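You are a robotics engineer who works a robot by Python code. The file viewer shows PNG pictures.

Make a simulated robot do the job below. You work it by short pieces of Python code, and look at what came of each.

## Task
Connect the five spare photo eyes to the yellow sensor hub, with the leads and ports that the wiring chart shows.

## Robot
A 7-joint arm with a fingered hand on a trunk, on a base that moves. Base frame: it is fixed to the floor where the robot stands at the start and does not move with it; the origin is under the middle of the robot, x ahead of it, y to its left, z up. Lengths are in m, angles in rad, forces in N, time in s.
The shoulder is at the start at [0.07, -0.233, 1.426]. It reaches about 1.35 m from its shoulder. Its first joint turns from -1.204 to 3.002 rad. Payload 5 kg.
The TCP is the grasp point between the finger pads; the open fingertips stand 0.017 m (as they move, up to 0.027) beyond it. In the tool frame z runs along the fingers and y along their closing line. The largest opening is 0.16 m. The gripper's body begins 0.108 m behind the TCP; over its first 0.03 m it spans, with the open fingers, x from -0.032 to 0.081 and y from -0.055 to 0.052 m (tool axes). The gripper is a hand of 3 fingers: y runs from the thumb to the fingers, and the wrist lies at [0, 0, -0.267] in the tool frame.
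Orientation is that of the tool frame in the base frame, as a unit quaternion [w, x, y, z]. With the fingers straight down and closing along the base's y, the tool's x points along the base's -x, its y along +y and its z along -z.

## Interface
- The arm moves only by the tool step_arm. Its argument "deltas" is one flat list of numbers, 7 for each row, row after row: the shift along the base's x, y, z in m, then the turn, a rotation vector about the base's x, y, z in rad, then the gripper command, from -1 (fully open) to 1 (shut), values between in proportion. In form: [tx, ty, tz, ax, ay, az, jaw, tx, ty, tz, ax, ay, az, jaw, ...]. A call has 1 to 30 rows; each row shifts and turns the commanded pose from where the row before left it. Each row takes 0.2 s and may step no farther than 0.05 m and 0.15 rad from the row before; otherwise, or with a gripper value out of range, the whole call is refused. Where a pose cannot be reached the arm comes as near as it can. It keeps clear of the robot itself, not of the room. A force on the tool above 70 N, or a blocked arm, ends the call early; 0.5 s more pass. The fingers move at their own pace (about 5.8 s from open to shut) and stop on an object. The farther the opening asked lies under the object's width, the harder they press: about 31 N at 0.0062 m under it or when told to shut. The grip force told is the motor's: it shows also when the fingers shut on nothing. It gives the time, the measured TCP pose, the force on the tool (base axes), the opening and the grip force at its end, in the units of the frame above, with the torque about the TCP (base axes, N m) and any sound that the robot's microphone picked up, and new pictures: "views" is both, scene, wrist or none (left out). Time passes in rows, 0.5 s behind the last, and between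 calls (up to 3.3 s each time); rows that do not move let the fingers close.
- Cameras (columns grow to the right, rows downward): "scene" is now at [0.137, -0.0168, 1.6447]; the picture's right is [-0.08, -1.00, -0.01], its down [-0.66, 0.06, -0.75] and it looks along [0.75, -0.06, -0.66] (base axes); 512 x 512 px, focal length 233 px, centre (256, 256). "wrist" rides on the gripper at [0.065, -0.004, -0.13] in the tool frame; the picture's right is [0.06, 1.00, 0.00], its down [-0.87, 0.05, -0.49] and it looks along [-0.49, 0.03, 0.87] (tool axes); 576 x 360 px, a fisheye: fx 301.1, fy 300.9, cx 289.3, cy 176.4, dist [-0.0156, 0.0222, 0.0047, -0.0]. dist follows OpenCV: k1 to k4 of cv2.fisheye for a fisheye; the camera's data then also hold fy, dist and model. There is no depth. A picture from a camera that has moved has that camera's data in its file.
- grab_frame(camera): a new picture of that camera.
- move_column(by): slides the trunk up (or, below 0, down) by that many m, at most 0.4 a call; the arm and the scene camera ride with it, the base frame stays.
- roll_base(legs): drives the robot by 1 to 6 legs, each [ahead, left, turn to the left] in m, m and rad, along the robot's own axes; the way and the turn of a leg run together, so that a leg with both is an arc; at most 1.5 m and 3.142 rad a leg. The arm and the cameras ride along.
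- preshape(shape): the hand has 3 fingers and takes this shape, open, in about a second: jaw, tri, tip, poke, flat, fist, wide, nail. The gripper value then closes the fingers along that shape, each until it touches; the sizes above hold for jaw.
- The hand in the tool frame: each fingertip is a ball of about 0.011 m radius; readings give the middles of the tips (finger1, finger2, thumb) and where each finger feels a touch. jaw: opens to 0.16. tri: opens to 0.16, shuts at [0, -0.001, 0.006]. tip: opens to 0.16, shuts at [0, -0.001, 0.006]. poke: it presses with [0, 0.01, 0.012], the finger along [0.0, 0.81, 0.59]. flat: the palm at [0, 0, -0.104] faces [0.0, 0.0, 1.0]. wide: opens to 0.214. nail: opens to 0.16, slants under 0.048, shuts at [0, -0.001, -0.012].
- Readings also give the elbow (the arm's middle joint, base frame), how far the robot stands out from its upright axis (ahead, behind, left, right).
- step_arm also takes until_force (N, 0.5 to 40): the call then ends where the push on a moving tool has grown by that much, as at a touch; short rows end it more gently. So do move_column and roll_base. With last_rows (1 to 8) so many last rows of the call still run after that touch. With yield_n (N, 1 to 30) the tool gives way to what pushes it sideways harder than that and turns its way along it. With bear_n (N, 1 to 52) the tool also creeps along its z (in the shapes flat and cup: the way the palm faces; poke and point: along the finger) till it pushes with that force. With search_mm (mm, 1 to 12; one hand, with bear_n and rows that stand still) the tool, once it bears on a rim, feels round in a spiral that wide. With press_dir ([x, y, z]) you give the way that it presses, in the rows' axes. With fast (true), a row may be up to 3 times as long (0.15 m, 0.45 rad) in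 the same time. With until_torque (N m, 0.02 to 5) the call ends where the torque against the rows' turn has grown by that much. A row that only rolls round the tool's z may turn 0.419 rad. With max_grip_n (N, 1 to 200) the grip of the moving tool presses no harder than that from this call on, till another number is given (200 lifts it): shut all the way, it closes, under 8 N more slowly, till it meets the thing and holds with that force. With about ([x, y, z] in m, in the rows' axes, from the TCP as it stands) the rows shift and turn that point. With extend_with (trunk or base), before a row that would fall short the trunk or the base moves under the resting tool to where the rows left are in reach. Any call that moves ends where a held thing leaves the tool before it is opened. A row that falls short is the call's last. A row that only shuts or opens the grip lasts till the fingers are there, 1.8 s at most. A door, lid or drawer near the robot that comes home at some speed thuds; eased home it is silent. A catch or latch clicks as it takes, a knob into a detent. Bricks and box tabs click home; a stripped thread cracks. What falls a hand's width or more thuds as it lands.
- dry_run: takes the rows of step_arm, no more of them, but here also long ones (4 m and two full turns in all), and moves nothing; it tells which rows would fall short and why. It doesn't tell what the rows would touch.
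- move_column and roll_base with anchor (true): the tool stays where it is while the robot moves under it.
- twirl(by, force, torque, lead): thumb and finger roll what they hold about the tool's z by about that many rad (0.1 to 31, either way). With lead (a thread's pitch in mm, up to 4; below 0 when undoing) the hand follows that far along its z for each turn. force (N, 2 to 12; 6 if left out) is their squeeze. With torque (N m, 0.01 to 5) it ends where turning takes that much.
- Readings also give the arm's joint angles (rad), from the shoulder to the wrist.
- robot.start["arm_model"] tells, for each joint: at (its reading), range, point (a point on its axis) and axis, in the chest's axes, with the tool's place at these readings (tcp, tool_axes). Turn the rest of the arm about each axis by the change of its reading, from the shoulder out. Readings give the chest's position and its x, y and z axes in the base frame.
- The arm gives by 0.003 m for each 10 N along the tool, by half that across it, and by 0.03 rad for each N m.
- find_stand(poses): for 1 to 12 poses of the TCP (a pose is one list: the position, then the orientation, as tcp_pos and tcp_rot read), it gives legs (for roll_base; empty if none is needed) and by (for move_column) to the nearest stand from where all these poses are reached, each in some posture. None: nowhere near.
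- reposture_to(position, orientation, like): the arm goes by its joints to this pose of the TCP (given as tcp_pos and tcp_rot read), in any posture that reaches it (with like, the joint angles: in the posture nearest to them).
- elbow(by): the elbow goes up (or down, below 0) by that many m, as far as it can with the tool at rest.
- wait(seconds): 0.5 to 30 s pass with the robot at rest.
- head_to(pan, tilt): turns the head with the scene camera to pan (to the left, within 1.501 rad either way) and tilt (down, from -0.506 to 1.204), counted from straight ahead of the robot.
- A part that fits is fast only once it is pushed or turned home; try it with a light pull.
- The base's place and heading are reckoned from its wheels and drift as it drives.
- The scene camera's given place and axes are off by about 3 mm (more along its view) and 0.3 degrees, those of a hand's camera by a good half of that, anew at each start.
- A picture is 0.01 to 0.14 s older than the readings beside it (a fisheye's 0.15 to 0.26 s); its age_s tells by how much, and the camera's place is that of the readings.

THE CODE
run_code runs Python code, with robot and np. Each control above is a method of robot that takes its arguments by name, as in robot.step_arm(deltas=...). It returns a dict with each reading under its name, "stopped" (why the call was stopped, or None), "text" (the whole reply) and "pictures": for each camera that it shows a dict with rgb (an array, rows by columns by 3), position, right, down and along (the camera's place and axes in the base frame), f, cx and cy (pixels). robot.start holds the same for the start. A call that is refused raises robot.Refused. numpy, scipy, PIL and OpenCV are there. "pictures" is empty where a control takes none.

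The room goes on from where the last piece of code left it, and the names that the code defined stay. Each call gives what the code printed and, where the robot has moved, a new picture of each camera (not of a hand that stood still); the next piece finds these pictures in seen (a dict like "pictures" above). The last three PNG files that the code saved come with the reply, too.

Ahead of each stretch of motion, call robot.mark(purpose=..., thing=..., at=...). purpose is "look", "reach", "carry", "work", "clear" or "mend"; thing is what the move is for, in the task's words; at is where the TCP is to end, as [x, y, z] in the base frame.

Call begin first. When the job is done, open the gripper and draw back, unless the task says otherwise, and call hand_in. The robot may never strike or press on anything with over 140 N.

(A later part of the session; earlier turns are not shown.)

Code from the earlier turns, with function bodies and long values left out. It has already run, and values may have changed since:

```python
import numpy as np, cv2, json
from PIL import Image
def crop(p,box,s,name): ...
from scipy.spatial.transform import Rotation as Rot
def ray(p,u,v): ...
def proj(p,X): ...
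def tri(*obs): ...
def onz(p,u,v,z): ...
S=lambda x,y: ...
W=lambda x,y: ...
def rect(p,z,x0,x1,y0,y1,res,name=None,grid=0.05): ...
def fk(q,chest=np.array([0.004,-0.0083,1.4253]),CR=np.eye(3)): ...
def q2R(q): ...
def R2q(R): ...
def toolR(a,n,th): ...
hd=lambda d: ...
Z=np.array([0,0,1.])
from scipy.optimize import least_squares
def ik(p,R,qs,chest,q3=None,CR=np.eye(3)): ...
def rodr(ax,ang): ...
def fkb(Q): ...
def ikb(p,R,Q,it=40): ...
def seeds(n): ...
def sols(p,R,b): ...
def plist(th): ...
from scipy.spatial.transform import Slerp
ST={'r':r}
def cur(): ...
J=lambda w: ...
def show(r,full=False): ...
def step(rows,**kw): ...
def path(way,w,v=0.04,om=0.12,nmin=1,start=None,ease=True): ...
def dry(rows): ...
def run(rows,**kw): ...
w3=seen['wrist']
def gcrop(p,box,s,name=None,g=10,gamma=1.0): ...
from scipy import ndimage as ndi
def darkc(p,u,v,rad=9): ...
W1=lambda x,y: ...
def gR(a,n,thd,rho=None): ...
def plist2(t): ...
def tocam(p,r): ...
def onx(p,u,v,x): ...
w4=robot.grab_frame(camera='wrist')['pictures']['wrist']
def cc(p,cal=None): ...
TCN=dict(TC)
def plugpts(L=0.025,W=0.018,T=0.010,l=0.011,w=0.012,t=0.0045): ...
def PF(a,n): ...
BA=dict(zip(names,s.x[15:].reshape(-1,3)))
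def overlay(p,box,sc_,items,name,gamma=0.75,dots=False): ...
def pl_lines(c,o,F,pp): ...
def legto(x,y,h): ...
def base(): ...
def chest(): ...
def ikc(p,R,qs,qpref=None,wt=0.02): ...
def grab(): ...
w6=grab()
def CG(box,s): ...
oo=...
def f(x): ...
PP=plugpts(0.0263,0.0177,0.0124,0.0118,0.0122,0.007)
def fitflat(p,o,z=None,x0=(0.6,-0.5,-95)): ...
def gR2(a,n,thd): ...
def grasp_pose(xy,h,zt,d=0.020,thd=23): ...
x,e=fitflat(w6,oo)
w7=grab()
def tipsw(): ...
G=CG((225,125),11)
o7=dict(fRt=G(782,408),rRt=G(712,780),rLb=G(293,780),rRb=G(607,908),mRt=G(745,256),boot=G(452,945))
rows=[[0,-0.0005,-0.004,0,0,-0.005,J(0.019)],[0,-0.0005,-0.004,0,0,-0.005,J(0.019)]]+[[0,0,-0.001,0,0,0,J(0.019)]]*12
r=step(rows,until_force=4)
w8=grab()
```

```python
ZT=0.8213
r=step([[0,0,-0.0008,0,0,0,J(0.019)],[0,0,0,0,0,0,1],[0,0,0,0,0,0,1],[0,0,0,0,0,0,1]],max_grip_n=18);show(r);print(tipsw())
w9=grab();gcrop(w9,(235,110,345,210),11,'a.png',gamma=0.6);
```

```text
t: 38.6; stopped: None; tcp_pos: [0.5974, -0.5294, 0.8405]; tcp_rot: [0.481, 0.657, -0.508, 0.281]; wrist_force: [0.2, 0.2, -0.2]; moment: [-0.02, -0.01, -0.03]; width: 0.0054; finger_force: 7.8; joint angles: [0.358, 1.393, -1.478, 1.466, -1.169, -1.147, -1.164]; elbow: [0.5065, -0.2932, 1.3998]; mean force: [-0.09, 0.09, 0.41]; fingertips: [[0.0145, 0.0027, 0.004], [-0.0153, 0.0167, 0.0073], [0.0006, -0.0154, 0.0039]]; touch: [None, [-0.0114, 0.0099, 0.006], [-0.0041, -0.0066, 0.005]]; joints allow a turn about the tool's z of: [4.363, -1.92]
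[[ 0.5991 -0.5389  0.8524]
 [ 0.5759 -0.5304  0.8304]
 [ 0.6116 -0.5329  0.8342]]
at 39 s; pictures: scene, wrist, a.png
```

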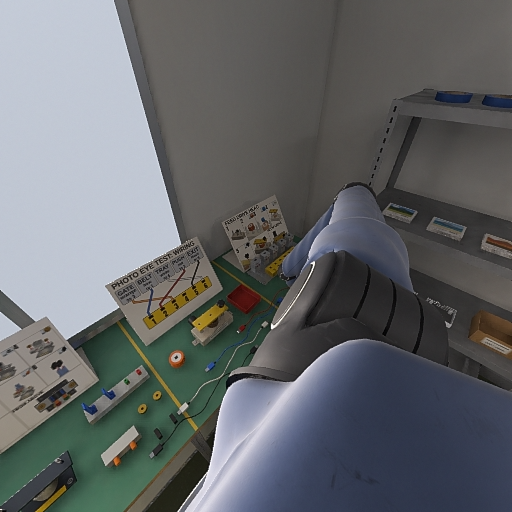

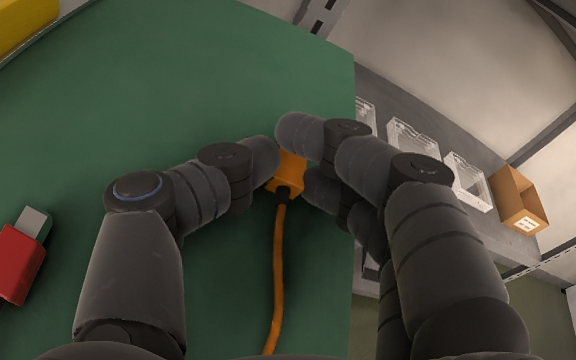

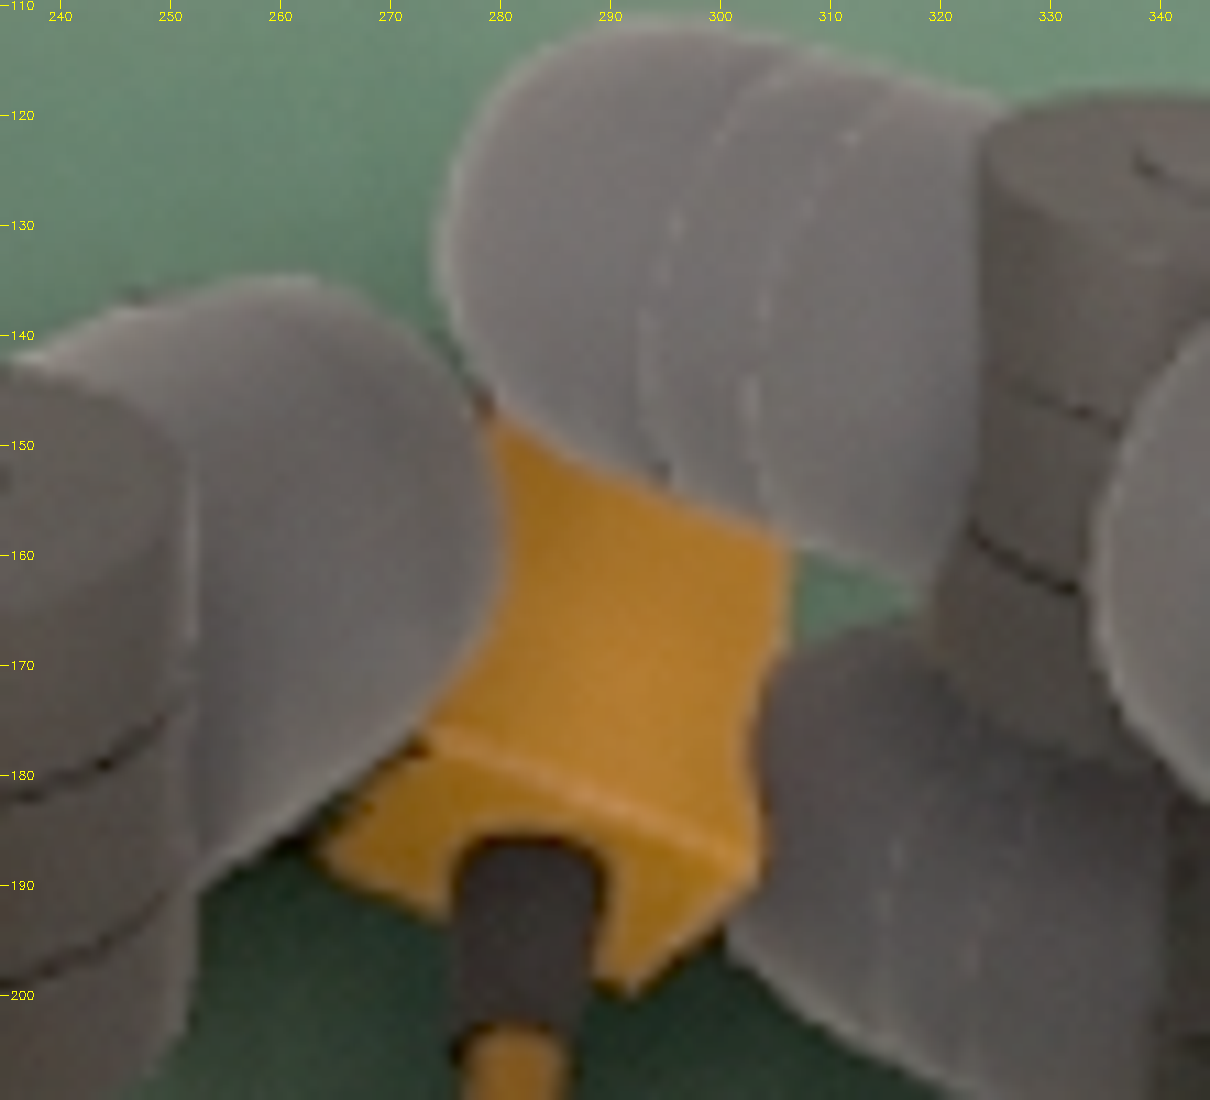

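```python
WG=0.006
r=step([[0,0,0,0,0,0,J(WG)]]*3,max_grip_n=200);show(r);print(tipsw())
w9=grab();gcrop(w9,(235,110,345,210),11,'a.png',gamma=0.6);
```

```text
t: 39.7; stopped: None; tcp_pos: [0.5973, -0.5294, 0.8406]; tcp_rot: [0.481, 0.657, -0.508, 0.281]; wrist_force: [0.8, 0.3, 0.3]; moment: [0.01, 0.0, 0.03]; width: 0.0066; finger_force: 0.1; joint angles: [0.358, 1.393, -1.478, 1.466, -1.169, -1.147, -1.164]; elbow: [0.5065, -0.2932, 1.3998]; mean force: [0.04, -0.08, -0.1]; fingertips: [[0.0145, 0.0027, 0.004], [-0.0152, 0.0177, 0.007], [-0.0003, -0.016, 0.005]]; touch: [None, [-0.012, 0.0104, 0.0058], [-0.0047, -0.0063, 0.0058]]; joints allow a turn about the tool's z of: [4.363, -1.92]
[[ 0.599  -0.5389  0.8525]
 [ 0.5749 -0.5302  0.831 ]
 [ 0.6116 -0.5335  0.8329]]
at 40 s; pictures: scene, wrist, a.png
```

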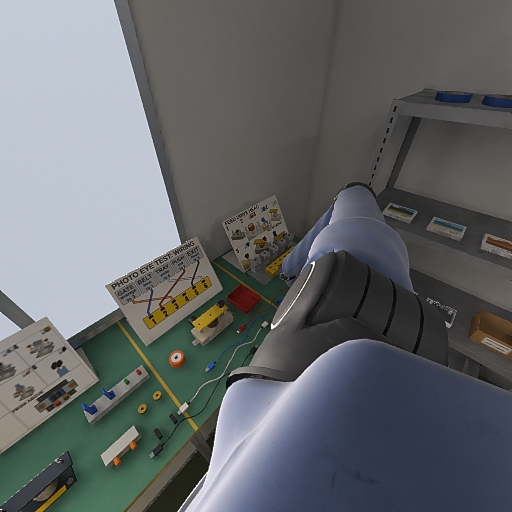

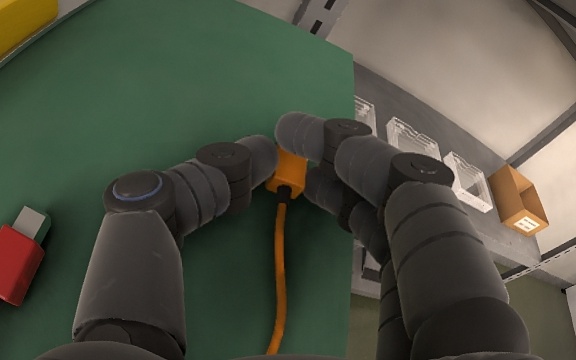

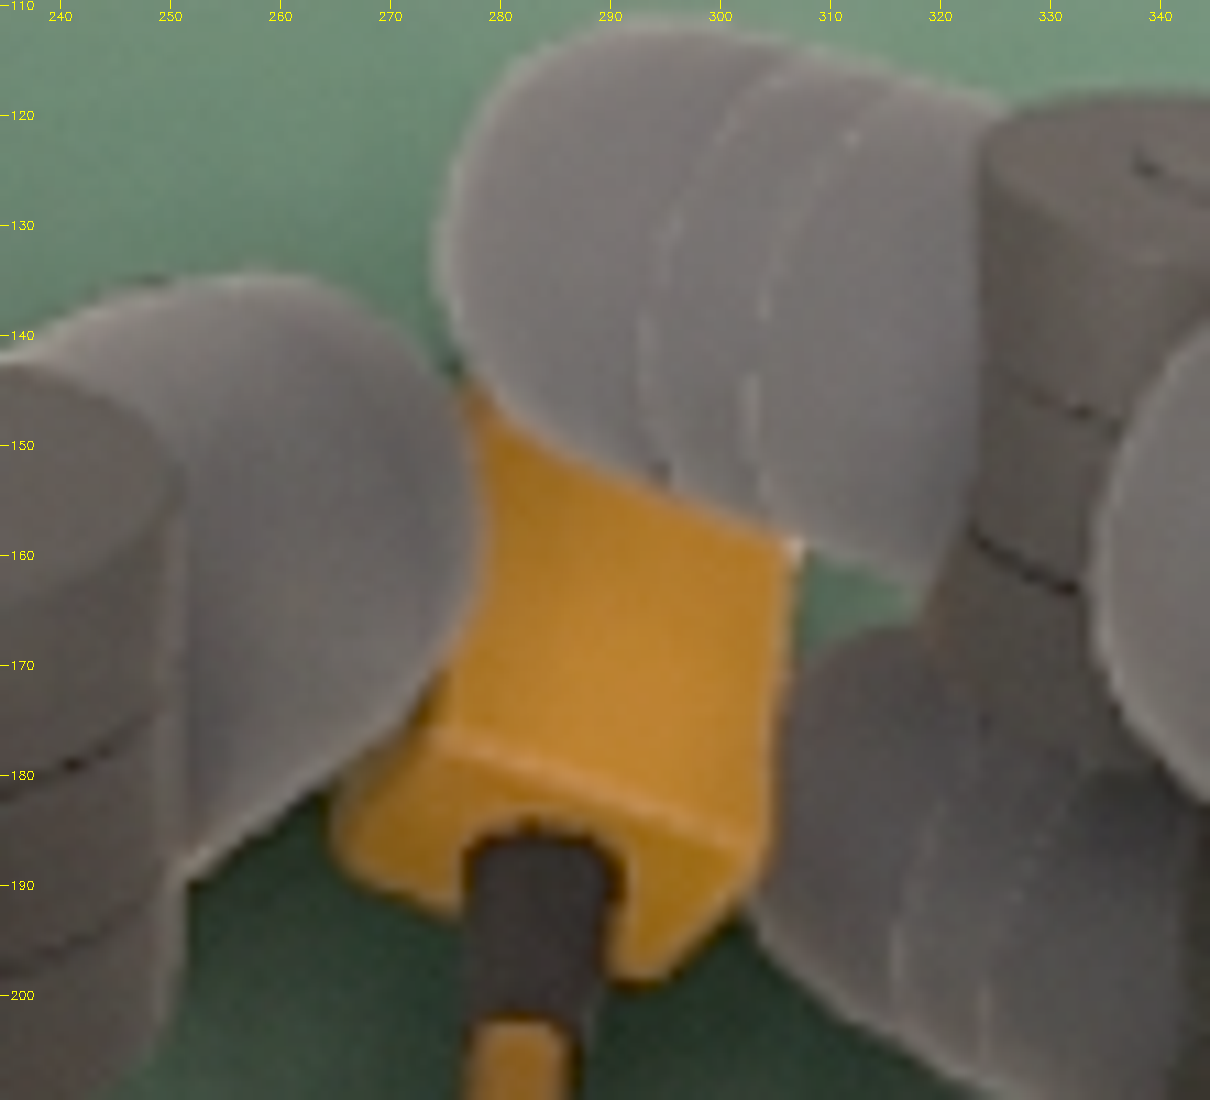

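```python
r=step([[0,0,-0.001,0,0,0,J(WG)]]+[[0,0,0,0,0,0,1]]*3,max_grip_n=200);show(r);print(tipsw())
w9=grab();gcrop(w9,(235,110,345,210),11,'a.png',gamma=0.6);
```

```text
t: 40.9; stopped: None; tcp_pos: [0.5973, -0.5293, 0.84]; tcp_rot: [0.482, 0.656, -0.508, 0.281]; wrist_force: [0.5, 0.0, 2.2]; moment: [-0.04, 0.05, 0.01]; width: 0.0056; finger_force: 31.2; joint angles: [0.358, 1.391, -1.478, 1.463, -1.169, -1.147, -1.164]; elbow: [0.5088, -0.2922, 1.3996]; mean force: [0.26, -0.6, 1.33]; fingertips: [[0.0146, -0.003, 0.0015], [-0.0152, 0.0177, 0.007], [-0.0008, -0.0116, 0.0033]]; touch: [None, [-0.0127, 0.0115, 0.0067], [0.0001, -0.0047, 0.0037]]; joints allow a turn about the tool's z of: [4.363, -1.92]
[[ 0.6047 -0.5364  0.8509]
 [ 0.5749 -0.53    0.8304]
 [ 0.6075 -0.5318  0.834 ]]
at 41 s; pictures: scene, wrist, a.png
```

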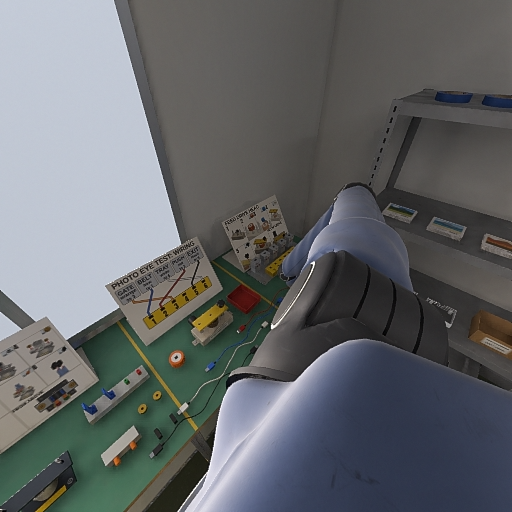

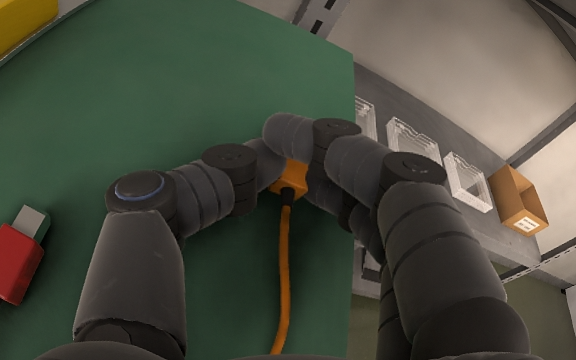

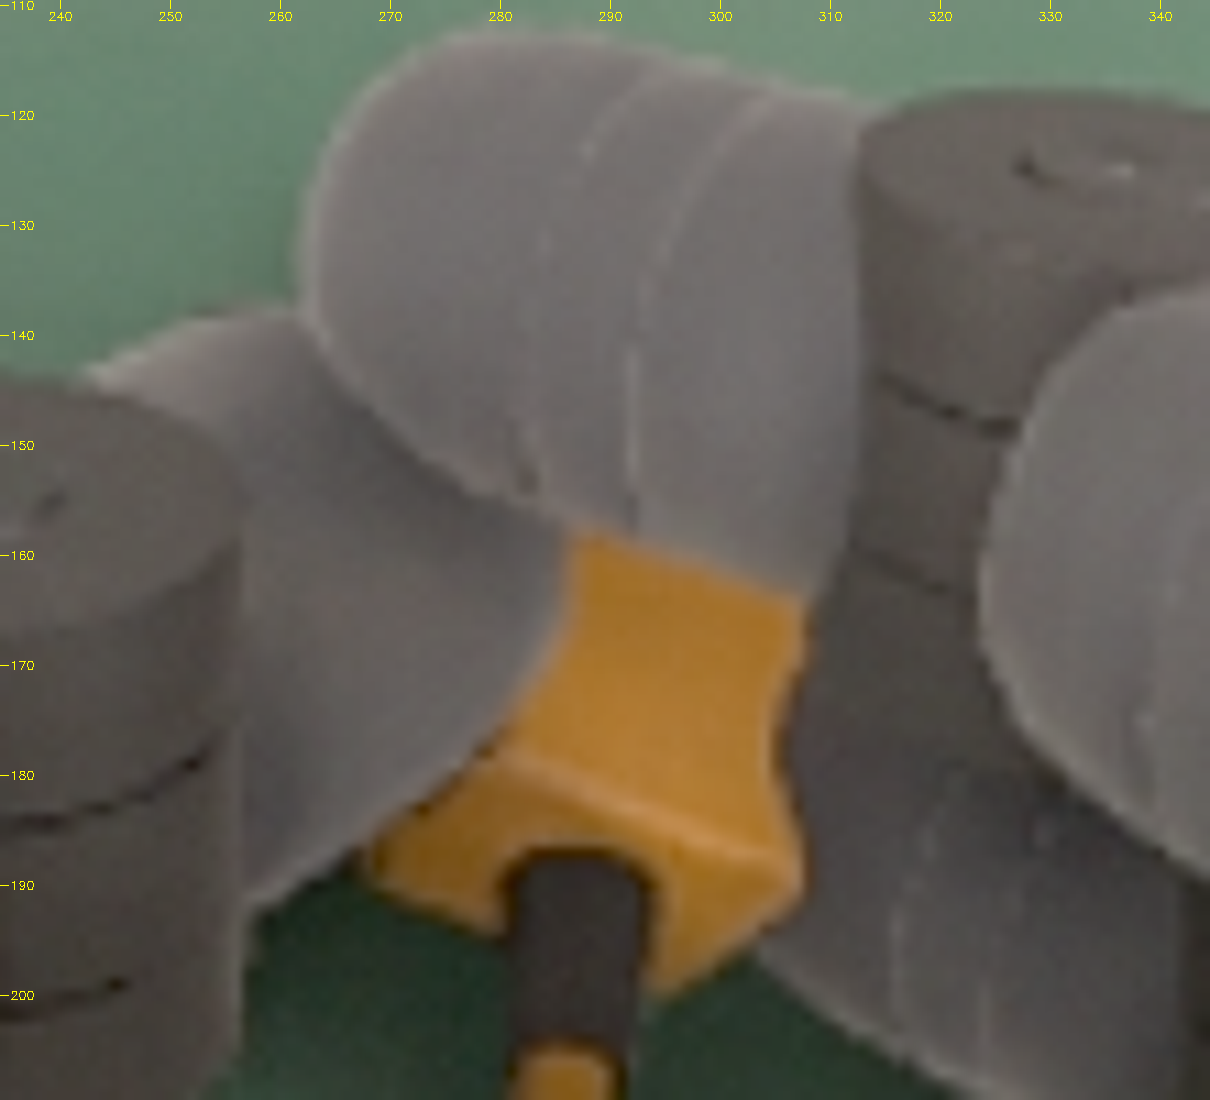

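```python
robot.mark(purpose='carry',thing='orange lead, first plug, to hub port 3',at=[0.825,-0.474,0.905])
rows=[[0,0,0.004,0,0,0,1],[0,-0.002,0.008,0,0,0,1],[0.002,-0.01,0.012,0,0,0,1],[0.004,-0.018,0.012,0,0,0,1],[0.002,-0.01,0.006,0,0,0,1]]
r=step(rows);show(r)
w10=grab();gcrop(w10,(255,145,325,220),15,'a.png',gamma=0.6);
```

```text
t: 42.4; stopped: None; tcp_pos: [0.6061, -0.5693, 0.8818]; tcp_rot: [0.482, 0.656, -0.509, 0.28]; wrist_force: [-0.1, 0.5, -0.8]; moment: [-0.01, 0.0, 0.0]; width: 0.0056; finger_force: 30.9; joint angles: [0.377, 1.477, -1.473, 1.48, -1.077, -1.11, -1.293]; elbow: [0.4948, -0.3076, 1.4445]; fingertips: [[0.0146, -0.003, 0.0015], [-0.0152, 0.0177, 0.007], [-0.0008, -0.0116, 0.0033]]; touch: [None, [-0.0122, 0.0118, 0.0056], [-0.0013, -0.0048, 0.0044]]; joints allow a turn about the tool's z of: [4.363, -1.745]
at 42 s; pictures: scene, wrist, a.png
```

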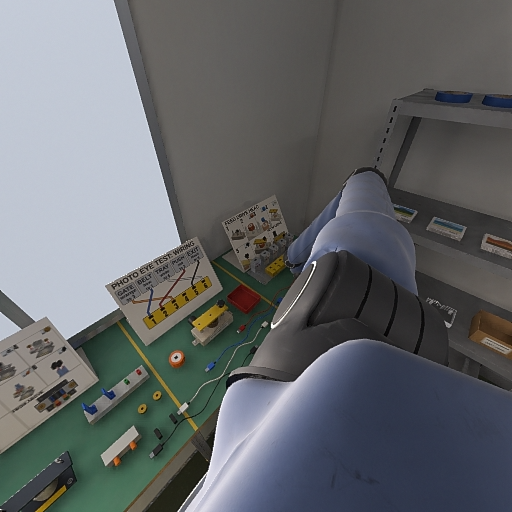

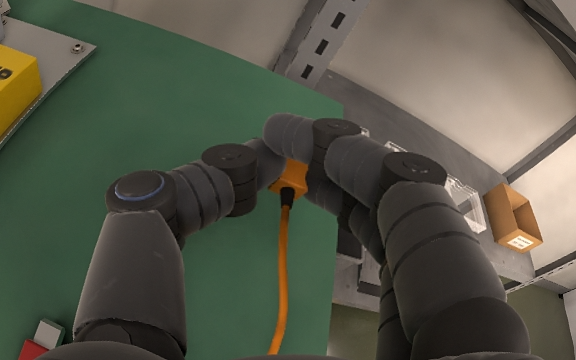

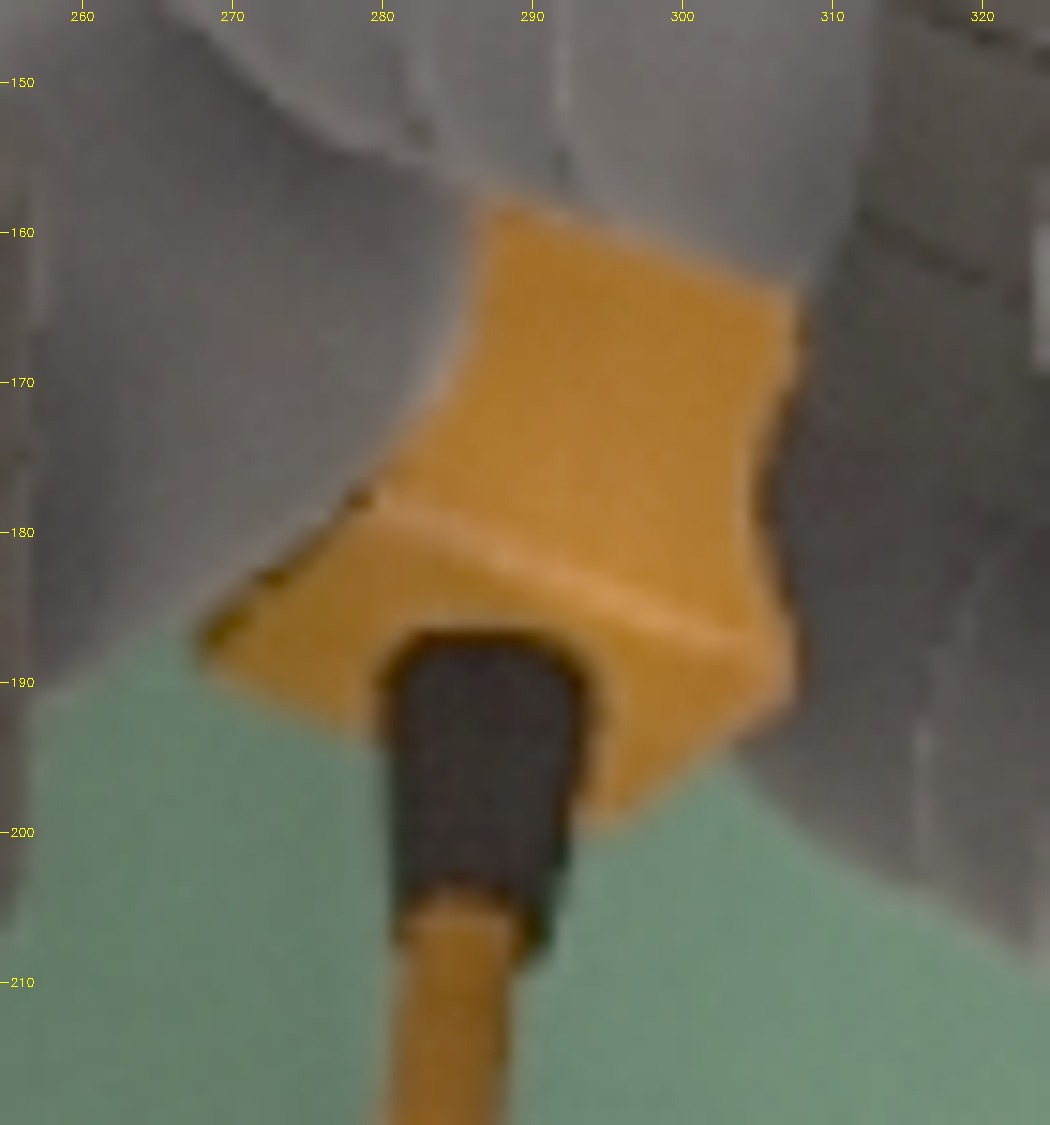

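```python
DIM=dict(L=0.026,W=0.018,T=0.012,l=0.012,w=0.012,t=0.007,bl=0.010,r0=0.0037,r1=0.0028,rc=0.002,bv=0.0008)
def samples(D,camp):
    # camp: camera place in the plug frame. returns points, tangents, outward hints, offsets, kinds
    L,W,T,l,w,t,bl,r0,r1,rc,b=[D[k] for k in('L','W','T','l','w','t','bl','r0','r1','rc','bv')]
    S=[];c=np.array([-L/2,0,0]);h=np.array([L,W,T])/2-b;E=np.eye(3);Hn=np.array([0.013,0.009,0.006]);cn=np.array([-0.013,0,0])
    for i in range(3):
        j,k=[x for x in range(3) if x!=i]
        for sj in(-1,1):
            for sk in(-1,1):
                vj=sj*(camp-cn)[j]>Hn[j];vk=sk*(camp-cn)[k]>Hn[k]
                kind='sil' if vj!=vk else('ridge' if vj and vk and i==1 and sj==-1 else None)
                if kind is None: continue
                for u in np.linspace(-.85,.85,[12,12,7][i]):
                    if i==1 and sj==-1 and kind=='sil' and -0.4<u<0.75: continue
                    P=c+sj*h[j]*E[j]+sk*h[k]*E[k]+u*h[i]*E[i];o=(sj*E[j] if vk else sk*E[k]) if kind=='sil' else (sj*E[j]+sk*E[k])/2**.5
                    S.append((P+(b*o if kind=='ridge' else 0),E[i],o if kind=='sil' else E[0],b if kind=='sil' else 0,kind))
    for u in np.linspace(-.8,.8,7): S.append((np.array([l,u*w/2,t/2]),E[1],E[0],0,'met'))
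    for s_ in(-1,1):
        for u in np.linspace(.4,.9,4): S.append((np.array([u*l,s_*w/2,t/2]),E[0],s_*E[1],0,'met'))
        for u in np.linspace(.15,.9,7): S.append((np.array([-L-u*bl,0,0]),E[0],s_*E[1],r0+(r1-r0)*u,'boot'))
    ph0=np.arctan2(camp[1],camp[2])
    for ph in ph0+np.linspace(-1,1,7):
        e=np.array([0,np.sin(ph),np.cos(ph)]);tg=np.array([0,np.cos(ph),-np.sin(ph)])
        if camp[0]<-0.05: S.append((np.array([-L,0,0])+r0*e,tg,E[0],0,'arc'))
        if abs(ph-ph0)<0.7: S.append((np.array([-L-bl,0,0])+rc*e,tg,E[0],0,'carc'))
    return [np.array([s[i] for s in S]) for i in range(5)]
def simg(c,o,F,S):
    P=o+S[0]@F.T;uv=proj(c,P);t=proj(c,P+1e-4*S[1]@F.T)-uv;t/=np.linalg.norm(t,axis=1)[:,None]
    n=np.c_[t[:,1],-t[:,0]];n*=np.sign(((proj(c,P+1e-4*S[2]@F.T)-uv)*n).sum(1))[:,None]
    return uv+n*(S[3]*c['f']/np.linalg.norm(P-c['position'],axis=1))[:,None],n
def findedges(rgb,uv,n,kind,R):
    im=ndi.gaussian_filter(rgb.astype(float),(0.4,0.4,0));ss=np.arange(-R-2,R+2.01,0.125)
    X=uv[:,None]+n[:,None]*ss[None,:,None]
    pr=np.stack([ndi.map_coordinates(im[...,k],[X[...,1],X[...,0]],order=3,mode='nearest') for k in range(3)],-1)
    g=np.linalg.norm(pr[:,20:-12]-pr[:,12:-20],axis=2);lum=pr.sum(2)
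    rg=(lum[:,16:-16]-0.5*(lum[:,2:-30]+lum[:,30:-2]))/1.5
    g[kind=='ridge']=rg[kind=='ridge'];s2=ss[16:-16]
    i=(g*np.exp(-(s2/(2*R))**2)).argmax(1);st=g[np.arange(len(g)),i]
    return uv+n*s2[i][:,None],np.clip(st/12,0,1)*(i>0)*(i<len(s2)-1)
def fitpose(c,o,F,mode='flat',mask=None,Rs=(4,3,2,1.5),prior=None,D=None,kinds=None):
    D=D or DIM;o=np.array(o,float);o0,F0=o.copy(),F.copy()
    for R in Rs:
        S=samples(D,F.T@(c['position']-o));uv,n=simg(c,o,F,S);m,w=findedges(c['rgb'],uv,n,S[4],R)
        if mask is not None: w=w*mask(uv)
        if kinds: w=w*np.isin(S[4],kinds)
        def ap(x):
            if mode=='free': 
                F2=F@Rot.from_rotvec(x[3:6]).as_matrix();pv=np.array([-0.026,0,0]);return o+F@pv-F2@pv+x[:3],F2
            return o+np.r_[x[:2],x[2] if mode=='flatz' else 0],Rot.from_rotvec([0,0,x[5]]).as_matrix()@F
        def f(x):
            a,B=ap(x);e=w*((simg(c,a,B,S)[0]-m)*n).sum(1)
            return np.r_[e,prior(a,B) if prior else [],x*1e-2]
        s=least_squares(f,np.zeros(6),x_scale=[.001]*3+[.03]*3,loss='soft_l1',f_scale=0.3);o,F=ap(s.x)
    e=s.fun[:len(w)][w>0]
    return dict(o=o,F=F,m=m,n=n,w=w,S=S,c=c,rms=round(float(np.sqrt(np.mean(e**2))),2),N=len(e),sd=np.sqrt(np.diag(np.linalg.inv(s.jac.T@s.jac)))*0.3)
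def showfit(ft,name,half=40,s=12,gamma=0.6,extra=None):
    c=ft['c'];uv,n=simg(c,ft['o'],ft['F'],ft['S']);u0,v0=uv.mean(0).astype(int);box=(u0-half,v0-half-4,u0+half,v0+half)
    im=gcrop(c,box,s,gamma=gamma);T=lambda p:tuple(int(round(x)) for x in (np.array(p)-box[:2]+.5)*s)
    for a,b,w in zip(uv,ft['m'],ft['w']):
        cv2.circle(im,T(a),2,(0,255,255),-1)
        if w>0: cv2.circle(im,T(b),2,(255,0,255),-1)
    if name: Image.fromarray(im).save(name)
    return im
fits=[]
for p,o,h in [(w8,[0.5937,-0.552,0.8265],-96),(w6,[0.5941,-0.5505,0.8241],-95.6),(w4,[0.5889,-0.5548,0.8227],-95.3),(w3,[0.5889,-0.5548,0.8227],-95.3),(w6,[0.7046,-0.463,0.8241],-96)]:
    ft=fitpose(cc(p),o,PF(hd(h),Z),'flatz');fits.append(ft);print(ft['o'],np.degrees(np.arctan2(ft['F'][1,0],ft['F'][0,0])),ft['rms'],ft['N'])
keys=['L','T','l','w','bl','r0','r1']
for it in range(2):
    def f(x):
        D=dict(DIM);D.update(zip(keys,x[:len(keys)]));e=[]
        for ft,y in zip(fits,x[len(keys):].reshape(-1,4)):
            S=samples(D,ft['F'].T@(ft['c']['position']-ft['o']))
            e.append(ft['w']*((simg(ft['c'],ft['o']+y[:3],Rot.from_rotvec([0,0,y[3]]).as_matrix()@ft['F'],S)[0]-ft['m'])*ft['n']).sum(1))
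        return np.concatenate(e)
    s=least_squares(f,np.r_[[DIM[k] for k in keys],np.zeros(4*len(fits))],x_scale='jac',loss='soft_l1',f_scale=0.3);DIM.update(zip(keys,s.x[:len(keys)].round(5)))
    fits=[fitpose(ft['c'],ft['o'],ft['F'],'flatz',Rs=(2,1.5)) for ft in fits]
print(DIM)
for ft in fits: print(ft['o'],np.degrees(np.arctan2(ft['F'][1,0],ft['F'][0,0])),ft['rms'],ft['N'])
showfit(fits[0],'a.png');
```

```text
[ 0.5938 -0.5515  0.8266] -95.91891233209945 0.46 102
[ 0.5946 -0.549   0.8259] -95.7023813794681 0.36 104
[ 0.5891 -0.5536  0.825 ] -95.62305678807495 0.29 107
[ 0.5895 -0.5561  0.8209] -95.74365001926424 0.33 106
[ 0.7034 -0.4628  0.8266] -96.26219425485361 0.5 88
{'L': np.float64(0.0258), 'W': 0.018, 'T': np.float64(0.01277), 'l': np.float64(0.01179), 'w': np.float64(0.01197), 't': 0.007, 'bl': np.float64(0.01009), 'r0': np.float64(0.00381), 'r1': np.float64(0.00306), 'rc': 0.002, 'bv': 0.0008}
[ 0.5938 -0.5515  0.8264] -95.85362439052517 0.38 103
[ 0.5946 -0.5489  0.8259] -95.87319443619751 0.32 103
[ 0.5891 -0.5534  0.8251] -95.63497470604358 0.27 107
[ 0.5895 -0.5558  0.822 ] -95.74925456790808 0.32 106
[ 0.7035 -0.4627  0.8265] -96.27540187592284 0.33 88
at 42 s; pictures: a.png
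```

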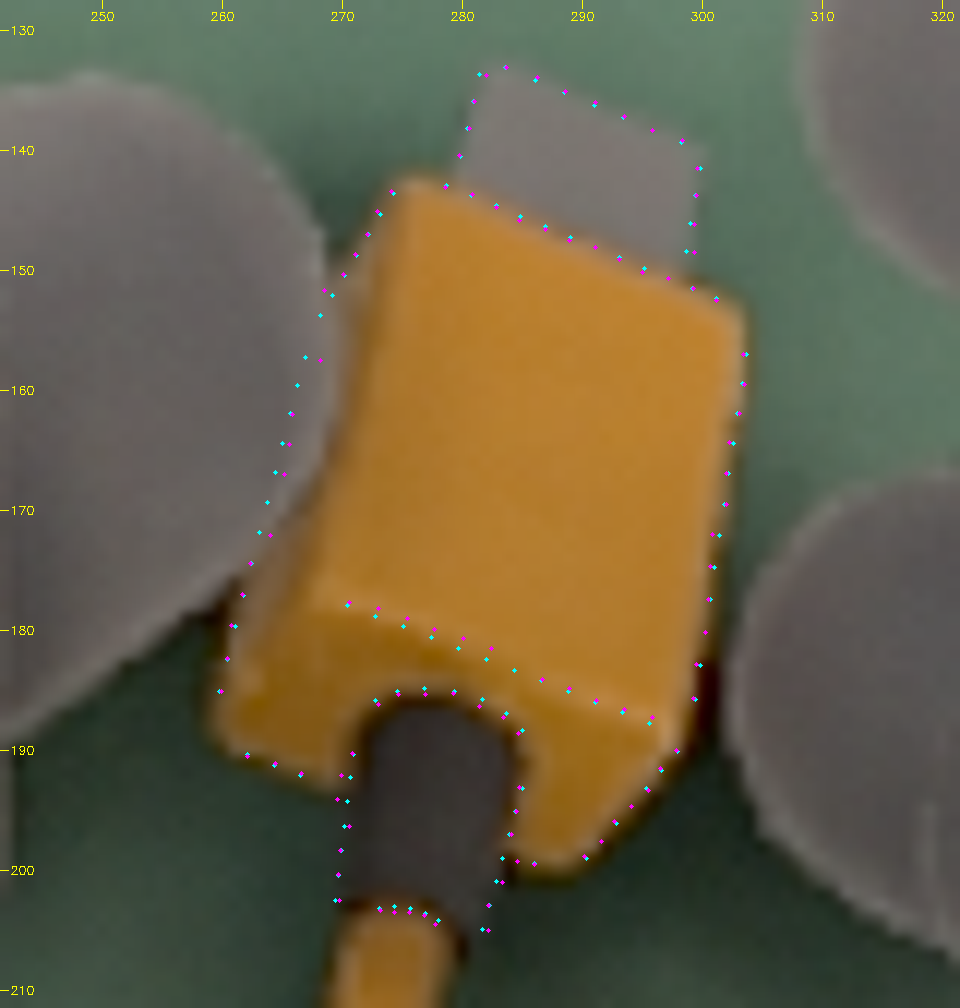

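```python
ZT=0.8203;ZC=0.8265
def toolcam(p):
    c=cc(TCN);c['rgb']=p['rgb'];return c
def camtool(p):
    # tool pose as the camera's data imply it
    M=np.c_[p['right'],p['down'],p['along']];M0=np.c_[TCN['right'],TCN['down'],TCN['along']]
    U,_,Vt=np.linalg.svd(M@M0.T);R=U@Vt;return p['position']-R@TCN['position'],R
def intool(ft,p):
    t,R=camtool(p);return R.T@(ft['o']-t),R.T@ft['F']
def fitheld(p,o0,F0,init=None,sp=0.0008,spitch=2.0,Rs=(6,4,3,2,1.5,1.5),vmin=177):
    rear=np.array([-0.026,0,0]);r0=o0+F0@rear
    def prior(a,B):
        d=F0.T@(a+B@rear-r0);rv=np.degrees(Rot.from_matrix(F0.T@B).as_rotvec())
        return 0.3*np.array([d[0]/sp,d[2]/sp,d[1]/0.005,rv[1]/spitch,rv[0]/10,rv[2]/10])
    o,F=init or (o0+F0[:,1]*0.003,F0)
    ft=fitpose(toolcam(p),o,F,'free',mask=lambda uv:(uv[:,1]-0.35*(uv[:,0]-280)>vmin-2),Rs=Rs,prior=prior)
    tip=np.array([0.012,0,0])
    print('rms',ft['rms'],ft['N'],'roll,pitch,yaw',np.degrees(Rot.from_matrix(F0.T@ft['F']).as_rotvec()).round(1),'sd',np.degrees(ft['sd'][3:]).round(1),'rear shift',(1e3*F0.T@(ft['o']+ft['F']@rear-r0)).round(1),'tip',ft['o']+ft['F']@tip)
    print(' fingertips in plug frame',(1e3*(np.array(ST['r']['fingertips'])-ft['o'])@ft['F']).round(1).tolist())
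    return ft
o0,F0=intool(fits[0],w8);print(o0,F0)
h9=fitheld(w9,o0,F0);h10=fitheld(w10,o0,F0);h=fitheld(w10,o0,F0,spitch=20)
showfit(h10,'a.png');
```

```text
[-0.0062 -0.0001  0.0256] [[ 0.3623 -0.3603  0.8596]
 [ 0.1125  0.9324  0.3434]
 [ 0.9252  0.0277 -0.3784]]
rms 0.43 54 roll,pitch,yaw [-6.6 -1.2 -5. ] sd [1.2 0.6 0.6] rear shift [0.1 4.2 2.2] tip [0.0005 0.0033 0.0354]
 fingertips in plug frame [[-13.3, -16.8, 21.7], [-19.8, 15.2, 4.8], [-18.3, -17.7, 4.8]]
rms 0.43 54 roll,pitch,yaw [-9.4 -0.8 -6. ] sd [1.  0.6 0.5] rear shift [0.4 4.3 1.7] tip [0.0003 0.0026 0.0359]
 fingertips in plug frame [[-13.5, -17.8, 21.4], [-20.4, 14.8, 6.0], [-18.5, -17.9, 4.4]]
rms 0.42 55 roll,pitch,yaw [-9.4 -1.  -6. ] sd [1.  0.6 0.5] rear shift [0.5 4.3 1.7] tip [0.0003 0.0027 0.036 ]
 fingertips in plug frame [[-13.5, -17.8, 21.4], [-20.4, 14.8, 6.1], [-18.5, -18.0, 4.4]]
at 42 s; pictures: a.png
```

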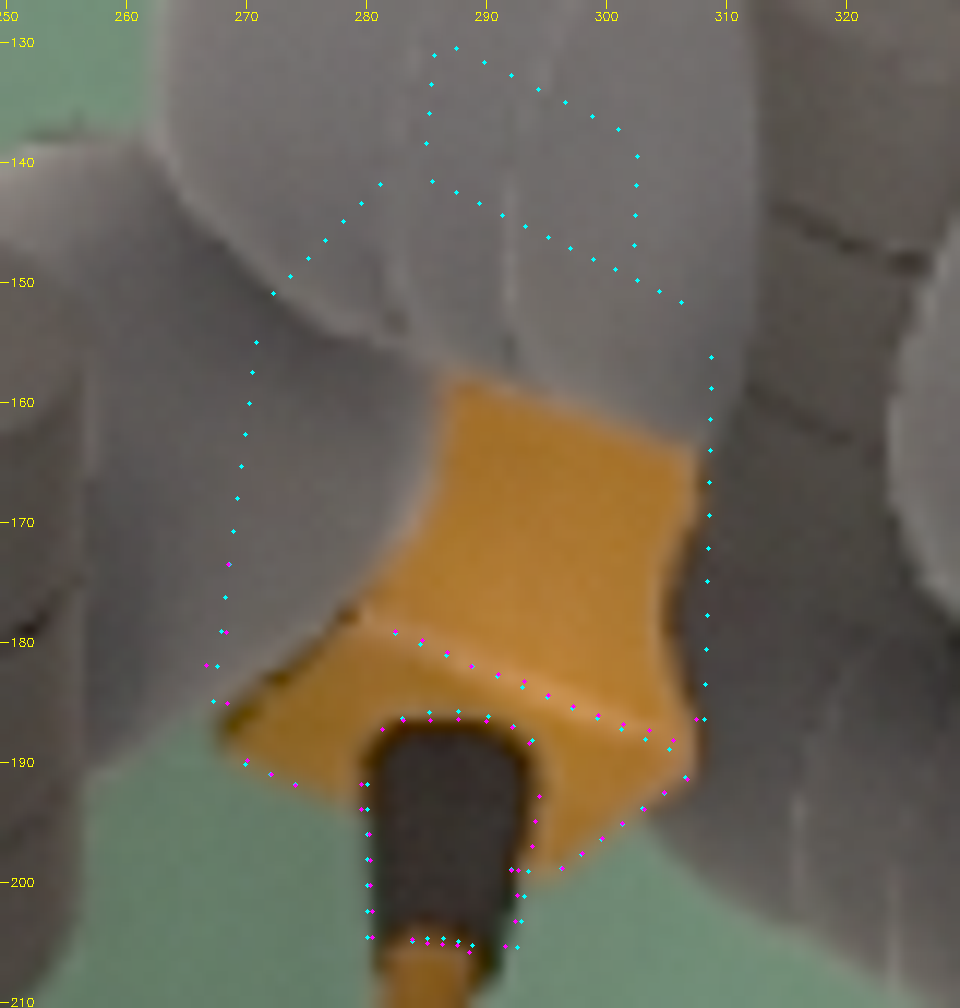

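```python
def fitheld(p,o0,F0,init=None,sp=0.001,spitch=3.0,Rs=(6,4,3,2,1.5,1.5),vmin=179,dn=0.0015):
    rear=np.array([-0.026,0,0]);r0=o0+F0@rear;tp=np.array(ST['r']['fingertips'])
    def prior(a,B):
        d=F0.T@(a+B@rear-r0);rv=np.degrees(Rot.from_matrix(F0.T@B).as_rotvec());u=B.T@(tp[1]-tp[2])
        return 0.3*np.array([d[0]/sp,(d[2]-dn)/sp,d[1]/0.005,rv[1]/spitch,rv[0]/10,rv[2]/10,u[2]/0.0008,u[0]/0.0015])
    o,F=init or (o0+F0[:,1]*0.003,F0)
    ft=fitpose(toolcam(p),o,F,'free',mask=lambda uv:(uv[:,1]-0.35*(uv[:,0]-280)>vmin-4)&((uv[:,0]>275)|(uv[:,1]>vmin+4)),Rs=Rs,prior=prior)
    tip=np.array([0.012,0,0])
    print('rms',ft['rms'],ft['N'],'roll,pitch,yaw',np.degrees(Rot.from_matrix(F0.T@ft['F']).as_rotvec()).round(1),'sd',np.degrees(ft['sd'][3:]).round(1),'rear shift',(1e3*F0.T@(ft['o']+ft['F']@rear-r0)).round(1),'tip',ft['o']+ft['F']@tip)
    print(' fingertips in plug frame',(1e3*(tp-ft['o'])@ft['F']).round(1).tolist())
    return ft
H=fitheld(w10,o0,F0)
HUBH=174.0
def insert_pose(H,port,h):
    Fw=PF(-Z,hd(HUBH));R=Fw@H['F'].T
    return np.array(port)+[0,0,h]-R@(H['o']+H['F']@[0.012,0,0]),R
PORT={k:v+[0.0035,0.0035,0.002] for k,v in BA.items()}
ph,Rh=insert_pose(H,PORT['p3'],0.05);print(ph)
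p,R=cur();mid=Slerp([0,1],Rot.from_matrix([R,Rh]))([0.3]).as_matrix()[0]
rows=path([([0.67,-0.60,0.925],mid),(ph,Rh)],0,v=0.03,om=0.11)
print(len(rows),dry(np.r_[rows,[[0,0,-0.062,0,0,0,1]]]))
```

```text
rms 0.41 51 roll,pitch,yaw [-8.7 -0.9 -5.8] sd [1.1 0.7 0.5] rear shift [0.3 4.2 2. ] tip [0.0004 0.0027 0.0357]
 fingertips in plug frame [[-13.3, -17.4, 21.4], [-20.2, 15.0, 5.7], [-18.3, -17.8, 4.4]]
[ 0.8259 -0.4811  0.9399]
19 every row is in reach
fingertips at the last pose, as now bent (base frame): [[0.815, -0.489, 0.87], [0.834, -0.458, 0.877], [0.832, -0.492, 0.876]]
at 42 s; pictures: scene, wrist
```

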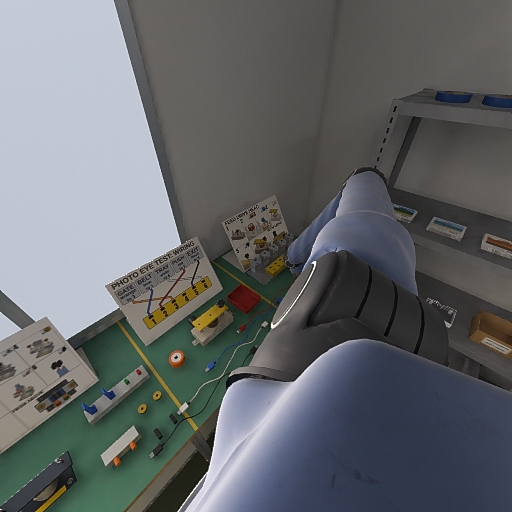

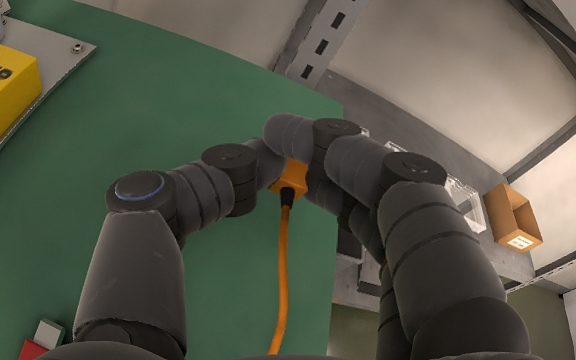

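```python
def Z0(w=0,n=1): return np.array([[0,0,0,0,0,0,J(w)]]*n)
r=run(np.r_[rows,Z0()]);show(r)
print(cur()[0]-ph,Rot.from_matrix(cur()[1]@Rh.T).as_rotvec())
w11=grab();H=fitheld(w11,o0,F0,init=(H['o'],H['F']));showfit(H,'a.png')
gcrop(w11,(0,0,576,360),2,'b.png',g=50,gamma=0.8);
```

```text
t: 46.9; stopped: None; tcp_pos: [0.8273, -0.4799, 0.9401]; tcp_rot: [0.21, -0.195, 0.958, 0.033]; wrist_force: [-0.5, -0.2, 0.2]; moment: [-0.02, -0.02, -0.01]; width: 0.0051; finger_force: 30.7; joint angles: [0.639, 1.735, -1.557, 1.342, -0.258, 0.461, -0.332]; elbow: [0.4285, -0.3184, 1.5696]; fingertips: [[0.0146, -0.003, 0.0015], [-0.0152, 0.0177, 0.007], [-0.0008, -0.0116, 0.0033]]; touch: [None, [-0.012, 0.011, 0.0067], [-0.0011, -0.0048, 0.0038]]; joints allow a turn about the tool's z of: [3.491, -2.793]
[0.0014 0.0012 0.0002] [0.0064 0.0049 0.0005]
rms 0.51 50 roll,pitch,yaw [-9.4  1.4 -3.8] sd [1.1 0.8 0.5] rear shift [ 3.2  5.3 -2.4] tip [-0.0044  0.0032  0.0408]
 fingertips in plug frame [[-17.8, -20.2, 25.6], [-22.8, 12.7, 10.1], [-22.2, -20.1, 8.4]]
at 47 s; pictures: scene, wrist, a.png, b.png
```

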